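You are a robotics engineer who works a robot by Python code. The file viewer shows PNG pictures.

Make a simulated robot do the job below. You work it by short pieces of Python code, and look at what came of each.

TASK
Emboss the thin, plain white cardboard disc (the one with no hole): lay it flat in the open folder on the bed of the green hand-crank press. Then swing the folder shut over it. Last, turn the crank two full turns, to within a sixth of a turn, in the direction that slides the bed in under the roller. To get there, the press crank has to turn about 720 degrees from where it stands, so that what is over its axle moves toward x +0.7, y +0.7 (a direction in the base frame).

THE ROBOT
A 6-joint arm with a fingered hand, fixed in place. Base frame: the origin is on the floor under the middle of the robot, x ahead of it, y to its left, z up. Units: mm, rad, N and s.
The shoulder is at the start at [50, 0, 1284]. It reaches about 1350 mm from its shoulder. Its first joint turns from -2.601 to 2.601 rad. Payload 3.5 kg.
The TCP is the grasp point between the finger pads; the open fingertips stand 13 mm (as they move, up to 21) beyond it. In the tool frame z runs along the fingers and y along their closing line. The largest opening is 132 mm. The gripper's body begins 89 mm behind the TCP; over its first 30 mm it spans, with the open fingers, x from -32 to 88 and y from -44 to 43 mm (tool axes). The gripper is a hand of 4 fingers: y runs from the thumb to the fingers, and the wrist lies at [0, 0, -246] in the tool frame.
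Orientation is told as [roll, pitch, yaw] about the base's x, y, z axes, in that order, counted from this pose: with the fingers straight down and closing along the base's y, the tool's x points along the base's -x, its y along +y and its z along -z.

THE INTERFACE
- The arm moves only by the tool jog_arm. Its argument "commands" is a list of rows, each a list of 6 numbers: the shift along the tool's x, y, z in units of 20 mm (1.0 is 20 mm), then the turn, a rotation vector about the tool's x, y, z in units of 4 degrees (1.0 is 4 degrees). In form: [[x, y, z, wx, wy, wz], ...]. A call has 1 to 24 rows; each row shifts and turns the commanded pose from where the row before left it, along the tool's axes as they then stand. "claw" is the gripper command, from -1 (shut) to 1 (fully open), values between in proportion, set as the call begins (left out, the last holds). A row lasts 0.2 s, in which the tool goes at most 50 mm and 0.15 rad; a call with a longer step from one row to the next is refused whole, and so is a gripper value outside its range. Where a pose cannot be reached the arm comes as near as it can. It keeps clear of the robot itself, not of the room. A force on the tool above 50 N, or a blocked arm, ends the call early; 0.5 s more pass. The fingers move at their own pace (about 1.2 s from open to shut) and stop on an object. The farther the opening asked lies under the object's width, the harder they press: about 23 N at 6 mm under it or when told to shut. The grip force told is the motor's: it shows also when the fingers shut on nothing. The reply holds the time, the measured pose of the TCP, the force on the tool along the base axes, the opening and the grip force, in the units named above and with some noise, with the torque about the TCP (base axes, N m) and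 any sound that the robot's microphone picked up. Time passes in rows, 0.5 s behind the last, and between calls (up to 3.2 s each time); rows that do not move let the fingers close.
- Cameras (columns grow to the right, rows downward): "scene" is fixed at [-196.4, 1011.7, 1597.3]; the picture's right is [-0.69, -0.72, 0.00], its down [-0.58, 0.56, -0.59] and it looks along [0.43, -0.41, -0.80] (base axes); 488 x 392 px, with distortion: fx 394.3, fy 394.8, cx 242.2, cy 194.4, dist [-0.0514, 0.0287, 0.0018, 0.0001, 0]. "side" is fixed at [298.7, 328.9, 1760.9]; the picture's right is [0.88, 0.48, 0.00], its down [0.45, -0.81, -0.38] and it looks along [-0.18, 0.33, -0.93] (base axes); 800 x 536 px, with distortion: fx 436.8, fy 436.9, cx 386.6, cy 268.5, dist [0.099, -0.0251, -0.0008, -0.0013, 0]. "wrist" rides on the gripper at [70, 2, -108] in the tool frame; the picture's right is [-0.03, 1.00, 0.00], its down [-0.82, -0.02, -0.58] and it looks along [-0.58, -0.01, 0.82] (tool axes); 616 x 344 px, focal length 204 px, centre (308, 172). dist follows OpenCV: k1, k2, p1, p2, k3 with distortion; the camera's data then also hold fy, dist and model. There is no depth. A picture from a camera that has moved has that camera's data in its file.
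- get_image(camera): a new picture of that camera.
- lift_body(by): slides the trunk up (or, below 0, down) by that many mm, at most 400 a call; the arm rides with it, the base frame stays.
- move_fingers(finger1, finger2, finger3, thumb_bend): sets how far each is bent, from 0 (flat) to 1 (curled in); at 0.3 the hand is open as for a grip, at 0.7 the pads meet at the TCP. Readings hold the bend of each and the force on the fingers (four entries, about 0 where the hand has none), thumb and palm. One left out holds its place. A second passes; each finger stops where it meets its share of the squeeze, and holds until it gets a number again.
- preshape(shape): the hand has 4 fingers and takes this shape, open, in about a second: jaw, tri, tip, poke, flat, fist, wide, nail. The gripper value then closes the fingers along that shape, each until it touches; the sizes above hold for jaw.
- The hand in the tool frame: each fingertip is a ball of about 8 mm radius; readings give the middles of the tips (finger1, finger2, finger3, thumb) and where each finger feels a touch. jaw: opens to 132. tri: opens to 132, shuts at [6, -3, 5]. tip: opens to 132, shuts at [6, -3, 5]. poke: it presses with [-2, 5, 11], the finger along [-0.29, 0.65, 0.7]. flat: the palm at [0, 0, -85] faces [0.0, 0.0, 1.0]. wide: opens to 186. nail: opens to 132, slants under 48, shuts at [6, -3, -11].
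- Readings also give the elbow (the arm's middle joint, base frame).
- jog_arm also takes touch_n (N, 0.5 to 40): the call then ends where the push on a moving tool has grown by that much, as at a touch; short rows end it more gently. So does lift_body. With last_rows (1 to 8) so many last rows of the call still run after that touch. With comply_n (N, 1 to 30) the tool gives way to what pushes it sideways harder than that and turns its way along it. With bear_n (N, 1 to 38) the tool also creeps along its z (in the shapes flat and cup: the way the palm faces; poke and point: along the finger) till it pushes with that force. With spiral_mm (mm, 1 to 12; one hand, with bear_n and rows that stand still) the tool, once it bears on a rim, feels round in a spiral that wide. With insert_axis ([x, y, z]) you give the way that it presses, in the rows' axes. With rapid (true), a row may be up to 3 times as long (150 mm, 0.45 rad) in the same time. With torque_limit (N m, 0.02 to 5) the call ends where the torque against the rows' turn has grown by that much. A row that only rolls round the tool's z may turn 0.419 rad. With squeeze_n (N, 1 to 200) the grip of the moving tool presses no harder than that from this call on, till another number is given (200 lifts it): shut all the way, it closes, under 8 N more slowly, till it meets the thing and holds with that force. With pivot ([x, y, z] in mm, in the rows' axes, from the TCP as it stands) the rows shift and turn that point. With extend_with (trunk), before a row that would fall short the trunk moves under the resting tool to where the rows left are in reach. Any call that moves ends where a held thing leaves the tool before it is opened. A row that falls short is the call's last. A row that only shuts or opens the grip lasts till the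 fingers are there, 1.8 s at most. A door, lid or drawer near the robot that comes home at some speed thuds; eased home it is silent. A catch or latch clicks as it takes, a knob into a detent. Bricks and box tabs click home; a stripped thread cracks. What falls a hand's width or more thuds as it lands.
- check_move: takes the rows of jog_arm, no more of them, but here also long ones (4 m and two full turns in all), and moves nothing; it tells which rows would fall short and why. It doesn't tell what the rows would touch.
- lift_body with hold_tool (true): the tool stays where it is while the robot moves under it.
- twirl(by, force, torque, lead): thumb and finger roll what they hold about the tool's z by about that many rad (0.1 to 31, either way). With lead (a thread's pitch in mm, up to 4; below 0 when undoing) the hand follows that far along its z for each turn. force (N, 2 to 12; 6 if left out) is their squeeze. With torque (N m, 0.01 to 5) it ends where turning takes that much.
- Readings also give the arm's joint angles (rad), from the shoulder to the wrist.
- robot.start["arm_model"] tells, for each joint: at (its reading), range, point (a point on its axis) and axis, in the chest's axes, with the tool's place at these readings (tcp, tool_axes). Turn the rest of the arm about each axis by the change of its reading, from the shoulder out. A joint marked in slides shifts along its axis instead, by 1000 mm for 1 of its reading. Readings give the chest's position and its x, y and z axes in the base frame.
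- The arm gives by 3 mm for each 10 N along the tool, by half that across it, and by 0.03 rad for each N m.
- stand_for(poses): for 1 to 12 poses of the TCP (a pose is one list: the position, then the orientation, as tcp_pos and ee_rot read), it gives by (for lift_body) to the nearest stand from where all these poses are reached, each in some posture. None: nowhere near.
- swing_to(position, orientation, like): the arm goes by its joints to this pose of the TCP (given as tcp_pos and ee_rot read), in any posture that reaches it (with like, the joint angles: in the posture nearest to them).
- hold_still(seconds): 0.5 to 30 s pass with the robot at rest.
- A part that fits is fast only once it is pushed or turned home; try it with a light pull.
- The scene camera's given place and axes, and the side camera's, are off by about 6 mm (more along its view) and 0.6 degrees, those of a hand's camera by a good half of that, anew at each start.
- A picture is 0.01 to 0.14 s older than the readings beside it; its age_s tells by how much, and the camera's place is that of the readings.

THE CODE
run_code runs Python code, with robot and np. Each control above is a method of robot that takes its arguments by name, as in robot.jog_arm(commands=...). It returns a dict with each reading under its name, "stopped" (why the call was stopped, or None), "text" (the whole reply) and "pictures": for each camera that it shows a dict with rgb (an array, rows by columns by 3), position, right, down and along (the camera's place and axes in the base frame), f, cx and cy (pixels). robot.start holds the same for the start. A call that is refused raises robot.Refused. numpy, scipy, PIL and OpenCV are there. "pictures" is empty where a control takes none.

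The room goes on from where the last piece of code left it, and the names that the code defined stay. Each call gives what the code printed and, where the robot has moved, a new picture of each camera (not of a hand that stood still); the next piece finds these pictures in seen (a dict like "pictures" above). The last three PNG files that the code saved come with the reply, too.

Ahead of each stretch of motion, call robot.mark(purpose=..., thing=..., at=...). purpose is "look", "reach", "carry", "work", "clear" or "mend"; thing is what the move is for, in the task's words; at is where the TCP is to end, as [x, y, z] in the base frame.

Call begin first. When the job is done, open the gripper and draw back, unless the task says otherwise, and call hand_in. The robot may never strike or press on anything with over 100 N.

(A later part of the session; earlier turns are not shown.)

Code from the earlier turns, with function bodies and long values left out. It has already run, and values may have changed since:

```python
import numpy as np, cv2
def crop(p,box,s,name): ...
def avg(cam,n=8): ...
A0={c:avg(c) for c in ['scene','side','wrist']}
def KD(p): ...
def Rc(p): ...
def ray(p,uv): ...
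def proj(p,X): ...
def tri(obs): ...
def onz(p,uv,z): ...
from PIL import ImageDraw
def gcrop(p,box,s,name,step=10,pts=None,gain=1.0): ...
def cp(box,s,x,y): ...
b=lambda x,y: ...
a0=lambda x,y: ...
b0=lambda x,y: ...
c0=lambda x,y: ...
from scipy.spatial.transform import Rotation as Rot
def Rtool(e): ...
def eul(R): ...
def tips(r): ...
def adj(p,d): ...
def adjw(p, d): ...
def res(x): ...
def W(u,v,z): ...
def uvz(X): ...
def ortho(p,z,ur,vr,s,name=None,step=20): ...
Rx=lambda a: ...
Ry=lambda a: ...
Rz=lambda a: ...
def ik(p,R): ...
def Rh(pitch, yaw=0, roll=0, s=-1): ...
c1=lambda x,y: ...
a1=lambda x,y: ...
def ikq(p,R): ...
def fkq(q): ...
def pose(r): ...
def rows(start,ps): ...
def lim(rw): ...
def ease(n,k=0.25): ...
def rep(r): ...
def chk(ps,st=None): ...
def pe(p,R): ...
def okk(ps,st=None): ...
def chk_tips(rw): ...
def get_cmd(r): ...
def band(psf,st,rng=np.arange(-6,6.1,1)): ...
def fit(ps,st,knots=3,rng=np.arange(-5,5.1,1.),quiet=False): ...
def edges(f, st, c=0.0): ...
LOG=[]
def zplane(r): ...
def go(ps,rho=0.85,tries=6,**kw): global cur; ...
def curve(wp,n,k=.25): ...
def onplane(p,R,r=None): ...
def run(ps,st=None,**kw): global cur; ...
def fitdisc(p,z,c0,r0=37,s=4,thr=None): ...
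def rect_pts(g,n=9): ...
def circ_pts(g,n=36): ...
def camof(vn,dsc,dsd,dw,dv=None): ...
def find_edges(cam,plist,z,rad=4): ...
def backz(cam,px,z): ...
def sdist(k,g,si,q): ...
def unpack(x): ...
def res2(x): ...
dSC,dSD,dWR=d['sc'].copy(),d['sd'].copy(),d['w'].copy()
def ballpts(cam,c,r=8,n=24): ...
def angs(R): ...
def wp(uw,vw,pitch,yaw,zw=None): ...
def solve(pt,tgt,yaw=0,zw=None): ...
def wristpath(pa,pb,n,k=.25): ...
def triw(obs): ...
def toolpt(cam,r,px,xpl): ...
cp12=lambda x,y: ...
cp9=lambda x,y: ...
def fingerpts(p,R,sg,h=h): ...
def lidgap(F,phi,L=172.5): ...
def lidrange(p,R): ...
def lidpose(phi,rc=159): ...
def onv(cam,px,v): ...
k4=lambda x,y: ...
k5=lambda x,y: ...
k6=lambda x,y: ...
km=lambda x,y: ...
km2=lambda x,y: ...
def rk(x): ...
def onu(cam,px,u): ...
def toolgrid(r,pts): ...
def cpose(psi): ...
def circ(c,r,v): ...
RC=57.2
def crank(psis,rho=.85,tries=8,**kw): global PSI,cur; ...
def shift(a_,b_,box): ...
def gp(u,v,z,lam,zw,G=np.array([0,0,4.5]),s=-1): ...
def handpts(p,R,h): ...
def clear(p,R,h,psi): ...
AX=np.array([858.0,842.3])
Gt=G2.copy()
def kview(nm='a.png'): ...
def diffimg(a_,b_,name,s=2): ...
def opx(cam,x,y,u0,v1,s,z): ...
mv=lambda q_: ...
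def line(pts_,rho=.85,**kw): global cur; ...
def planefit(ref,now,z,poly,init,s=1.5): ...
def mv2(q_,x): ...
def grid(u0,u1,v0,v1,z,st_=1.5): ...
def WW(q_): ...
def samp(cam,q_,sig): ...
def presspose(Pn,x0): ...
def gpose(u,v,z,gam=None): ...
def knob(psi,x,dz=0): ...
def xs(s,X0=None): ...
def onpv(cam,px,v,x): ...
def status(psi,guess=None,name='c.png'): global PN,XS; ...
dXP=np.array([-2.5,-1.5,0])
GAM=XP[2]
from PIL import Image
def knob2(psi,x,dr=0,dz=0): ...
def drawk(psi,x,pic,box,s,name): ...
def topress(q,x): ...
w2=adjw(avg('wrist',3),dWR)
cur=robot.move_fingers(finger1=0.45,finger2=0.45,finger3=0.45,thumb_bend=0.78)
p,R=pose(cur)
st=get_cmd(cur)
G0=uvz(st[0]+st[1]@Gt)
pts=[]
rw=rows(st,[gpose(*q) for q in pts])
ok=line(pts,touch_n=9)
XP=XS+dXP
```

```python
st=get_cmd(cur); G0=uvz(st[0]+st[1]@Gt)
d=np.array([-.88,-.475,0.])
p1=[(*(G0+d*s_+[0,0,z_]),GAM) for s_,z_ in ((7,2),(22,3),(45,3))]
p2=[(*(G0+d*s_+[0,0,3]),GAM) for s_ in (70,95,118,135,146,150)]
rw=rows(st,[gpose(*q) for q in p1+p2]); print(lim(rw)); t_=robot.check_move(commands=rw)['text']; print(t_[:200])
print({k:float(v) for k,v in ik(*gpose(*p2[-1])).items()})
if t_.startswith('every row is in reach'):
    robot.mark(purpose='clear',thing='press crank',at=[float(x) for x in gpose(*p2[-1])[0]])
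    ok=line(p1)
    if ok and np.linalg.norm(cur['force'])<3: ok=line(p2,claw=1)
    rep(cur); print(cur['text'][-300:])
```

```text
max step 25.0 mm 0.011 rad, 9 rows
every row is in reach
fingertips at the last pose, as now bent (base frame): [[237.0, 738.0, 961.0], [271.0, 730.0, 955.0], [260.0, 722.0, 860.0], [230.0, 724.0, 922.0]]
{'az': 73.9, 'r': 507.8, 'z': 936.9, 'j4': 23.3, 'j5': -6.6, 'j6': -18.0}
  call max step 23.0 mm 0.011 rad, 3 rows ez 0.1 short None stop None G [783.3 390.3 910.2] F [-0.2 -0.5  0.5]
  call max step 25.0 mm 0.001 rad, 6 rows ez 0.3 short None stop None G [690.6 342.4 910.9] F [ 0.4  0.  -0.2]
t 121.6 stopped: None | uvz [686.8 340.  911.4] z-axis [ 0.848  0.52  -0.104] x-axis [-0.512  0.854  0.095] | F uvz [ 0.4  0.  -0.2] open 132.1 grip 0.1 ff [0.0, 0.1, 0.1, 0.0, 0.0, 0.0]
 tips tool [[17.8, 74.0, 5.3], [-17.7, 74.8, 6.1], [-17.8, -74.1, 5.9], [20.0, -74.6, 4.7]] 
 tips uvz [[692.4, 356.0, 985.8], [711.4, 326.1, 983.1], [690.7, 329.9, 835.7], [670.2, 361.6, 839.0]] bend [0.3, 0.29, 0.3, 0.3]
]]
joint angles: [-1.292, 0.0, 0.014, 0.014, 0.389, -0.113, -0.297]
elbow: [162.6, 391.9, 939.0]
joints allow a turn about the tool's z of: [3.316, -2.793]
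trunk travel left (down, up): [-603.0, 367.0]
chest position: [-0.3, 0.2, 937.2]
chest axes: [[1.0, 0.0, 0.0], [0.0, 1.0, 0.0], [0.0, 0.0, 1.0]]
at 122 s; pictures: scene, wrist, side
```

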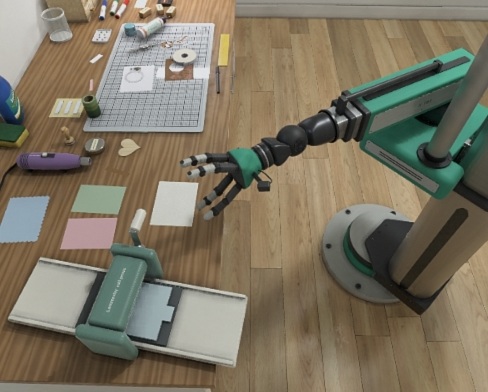

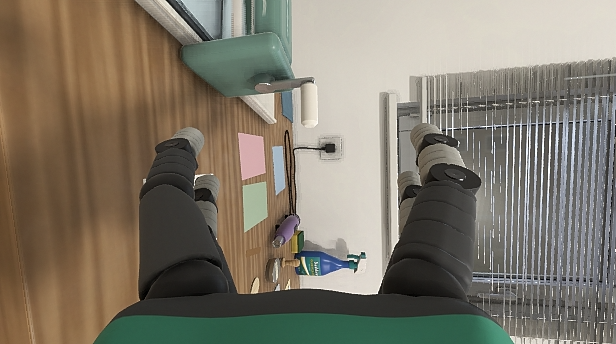

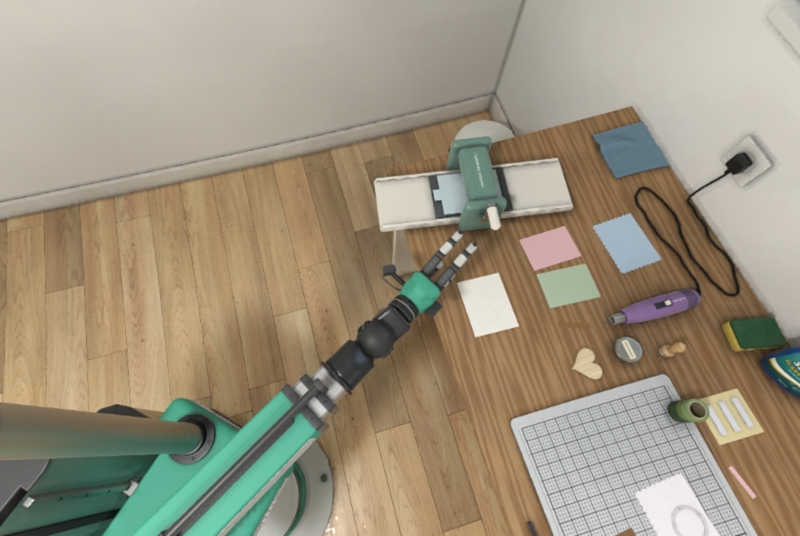

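```python
PN={c:avg(c,4) for c in ['side','scene','wrist']}; XS=presspose(PN,XS); print('press',XS.round(1),np.hypot(*XS[:2]).round(1))
sd=adj(PN['side'],dSD); sc=adj(PN['scene'],dSC)
k_=AX+np.array([0,RC])
kp=uvz(np.array(circ(k_,10.5,381)+circ(k_,10.5,432)))
gcrop(sd,(360,120,590,260),6,'a.png',pts=proj(sd,WW(mv2(kp,XS))))
diffimg(A0['side'],PN['side'],'b.png',1.6)
diffimg(A0['scene'],PN['scene'],'c.png',2.2)
```

```text
press [-24.8   2.1  -9.1] 24.9
at 122 s; pictures: a.png, b.png, c.png
```

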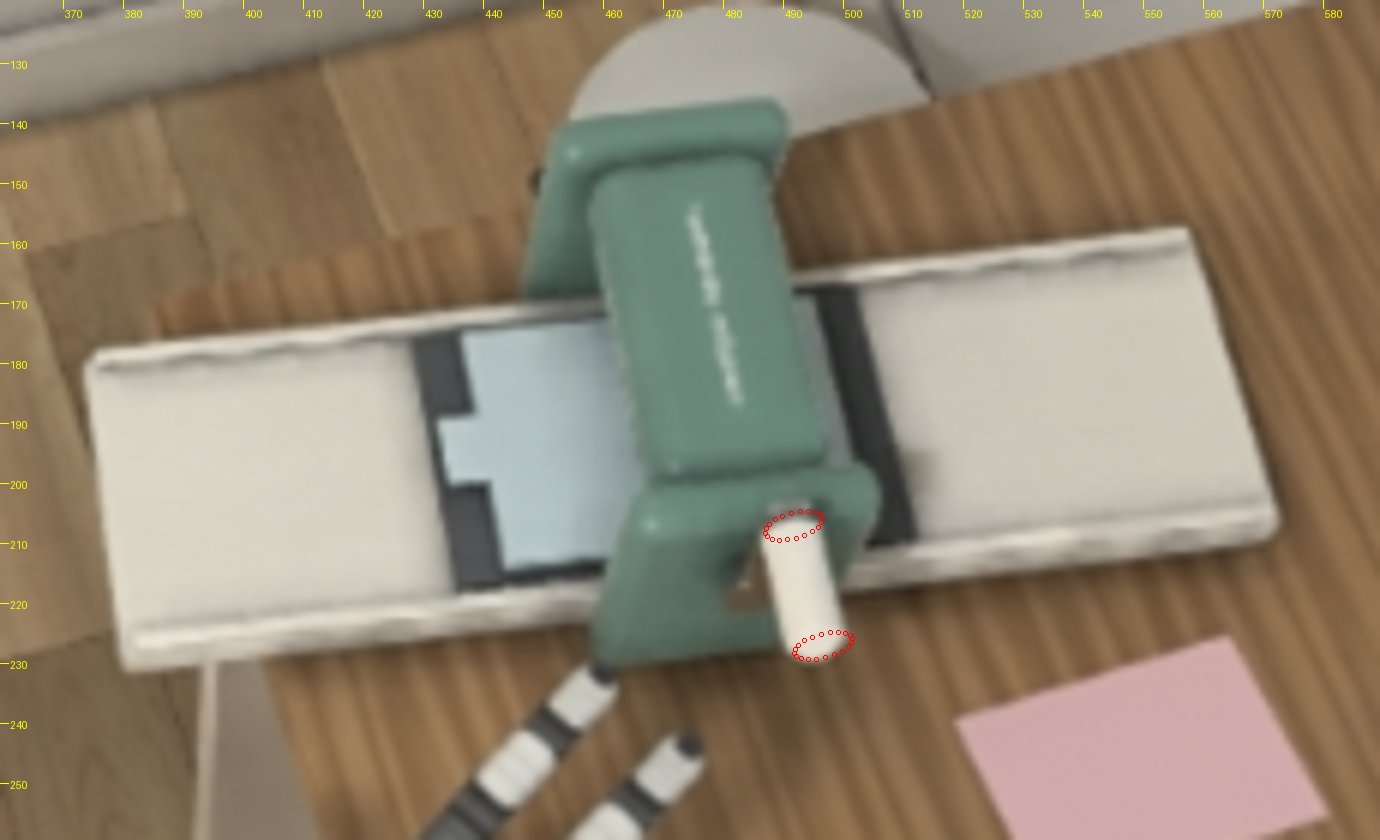

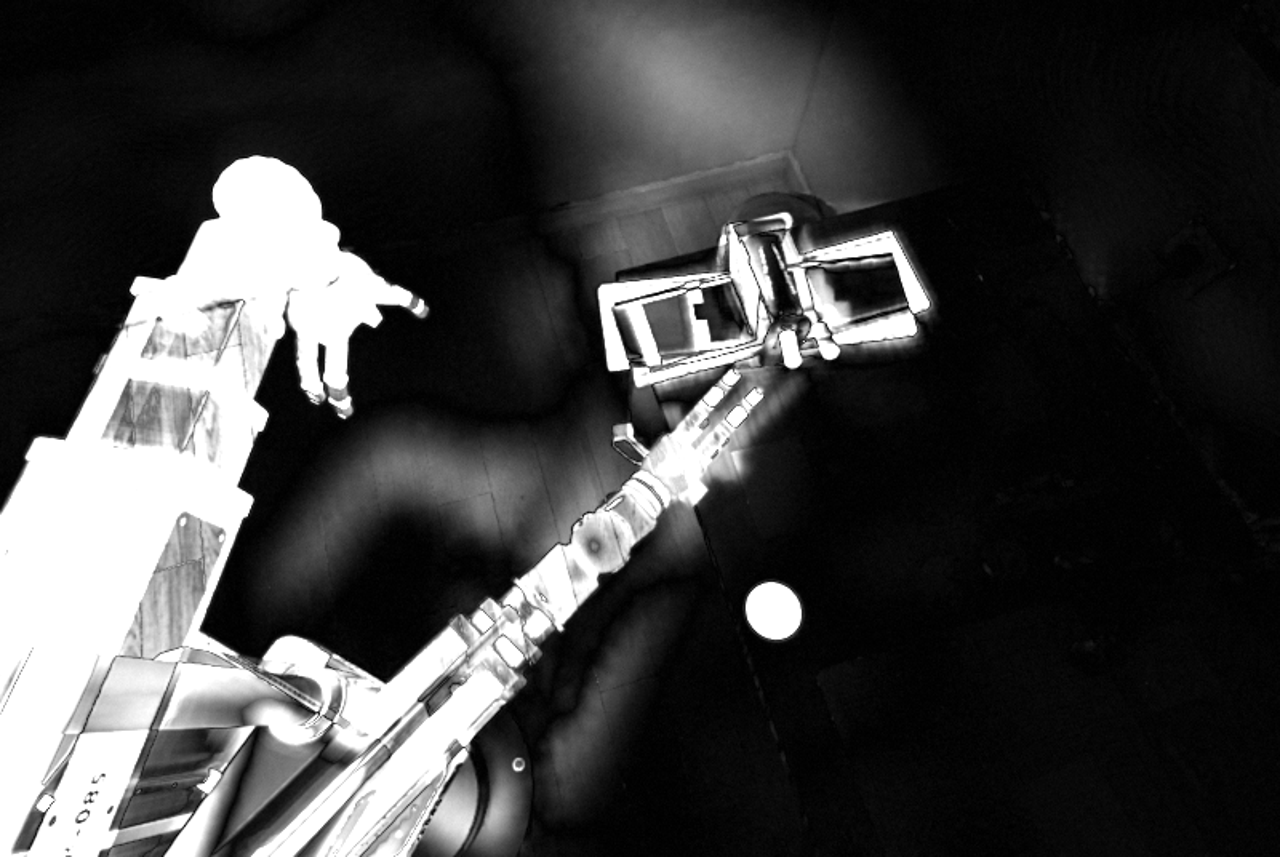

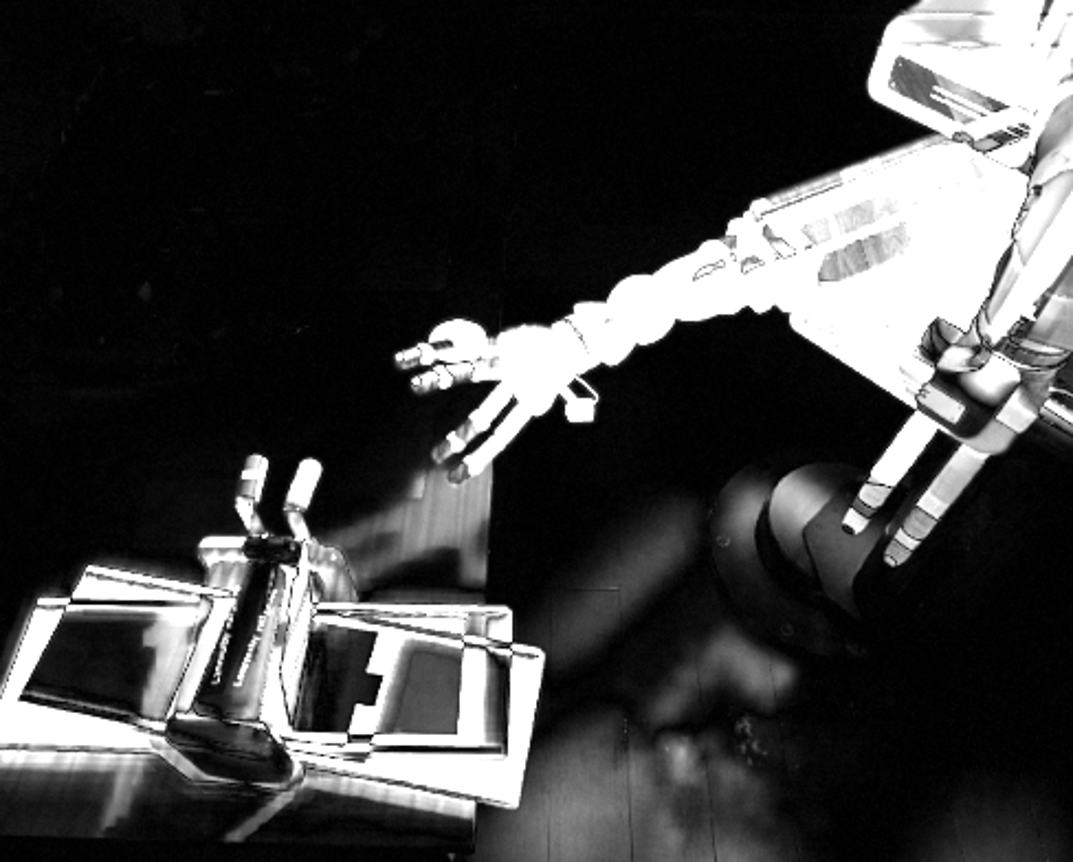

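```python
def pressortho(p,x,z,ur,vr,s):
    us=np.arange(*ur,1/s); vs=np.arange(vr[1],vr[0],-1/s); uu,vv=np.meshgrid(us,vs)
    q=mv2(np.stack([uu,vv,np.full_like(uu,z)],-1).reshape(-1,3),x)
    px=proj(p,WW(q)).reshape(len(vs),len(us),2).astype(np.float32)
    return us,vs,cv2.remap(np.asarray(p['rgb']).astype(np.float32),px[...,0],px[...,1],cv2.INTER_CUBIC)
ims=[]
for nm,p,x in (('start',adj(A0['side'],dSD),np.zeros(3)),('end',sd,XS)):
    us,vs,im=pressortho(p,x,775,(600,1110),(470,640),2.4); ims.append(im)
    for v0 in (515,585):
        pr=im[np.abs(vs-v0)<4].mean((0,2)); g=np.gradient(pr); m=(us>615)&(us<790); i=np.argmin(np.where(m,g,1e9)); print(nm,'bed rear edge at v',v0,round(us[i],1))
I=Image.fromarray(np.clip(np.vstack(ims),0,255).astype(np.uint8)); d=ImageDraw.Draw(I)
for u in range(620,1110,20): d.line([((u-600)*2.4,0),((u-600)*2.4,8)],fill=(255,255,0)); d.text(((u-600)*2.4+2,8),str(u),fill=(255,255,0))
I.save('a.png')
gcrop(sc,(0,190,260,392),5,'b.png',step=20)
```

```text
start bed rear edge at v 515 633.3
start bed rear edge at v 585 633.3
end bed rear edge at v 515 752.5
end bed rear edge at v 585 752.5
at 122 s; pictures: a.png, b.png
```

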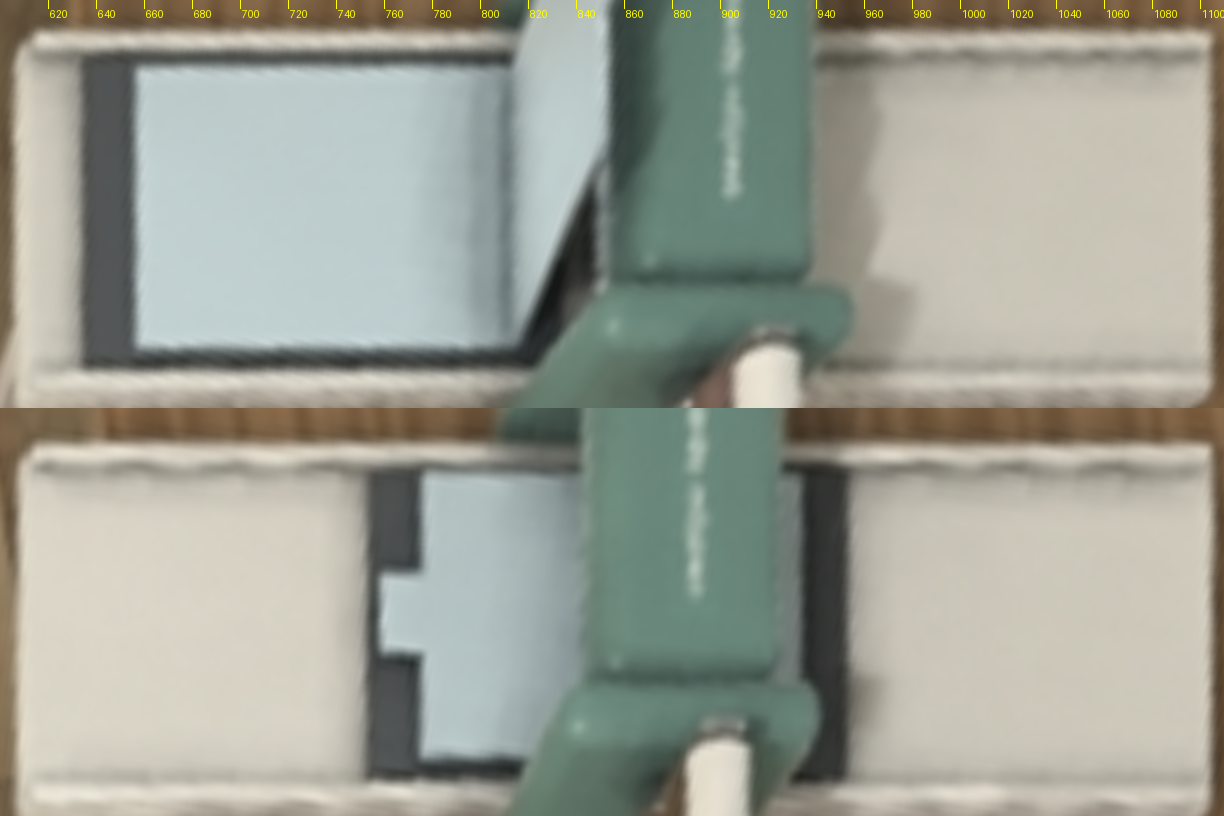

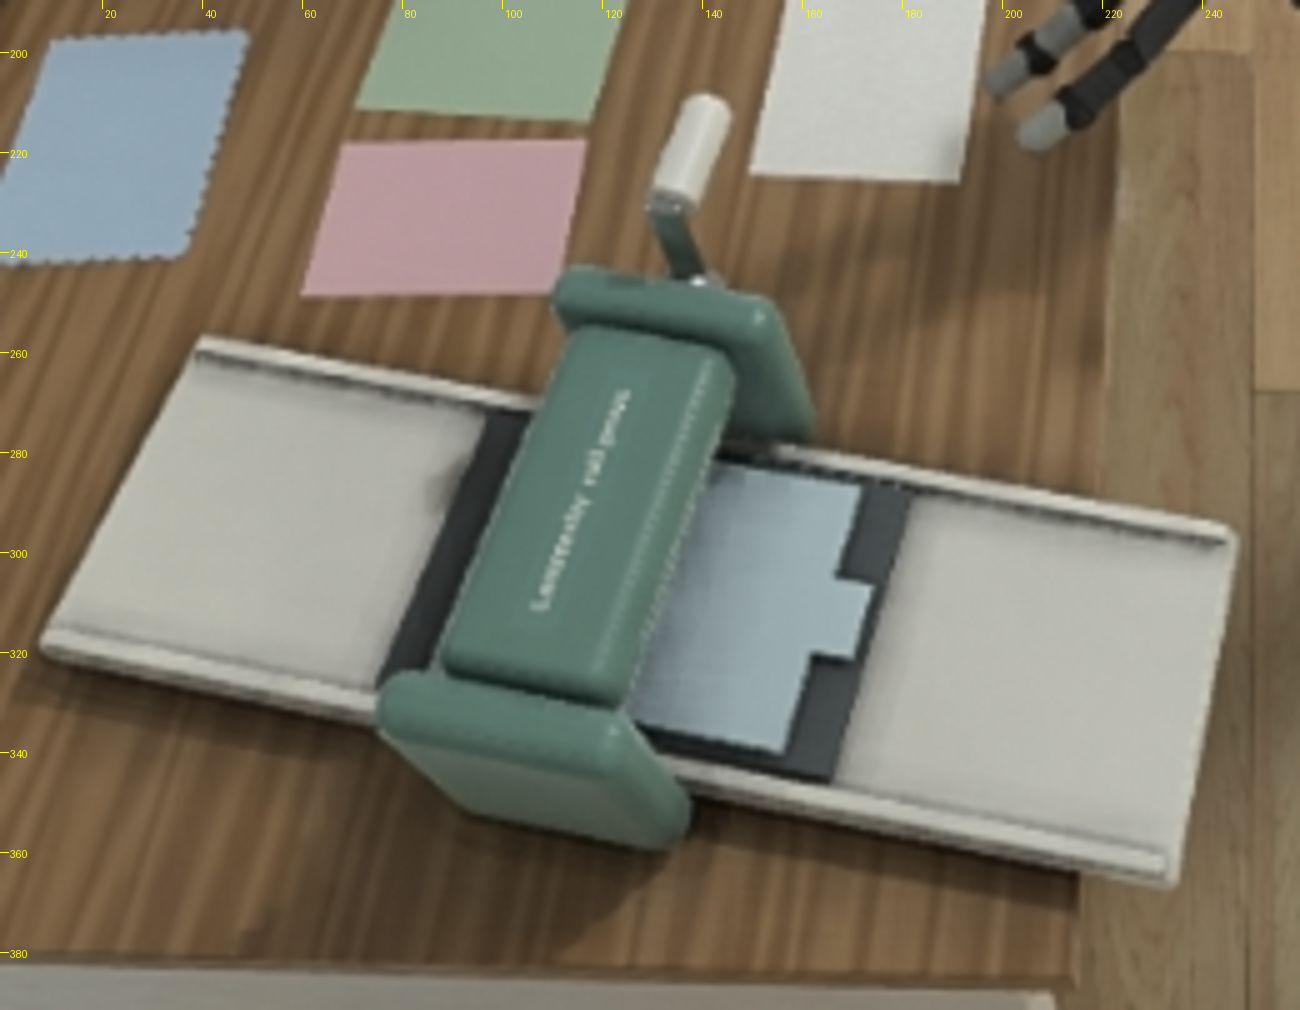

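Request:
hand_in()

```text
Handed in.
```

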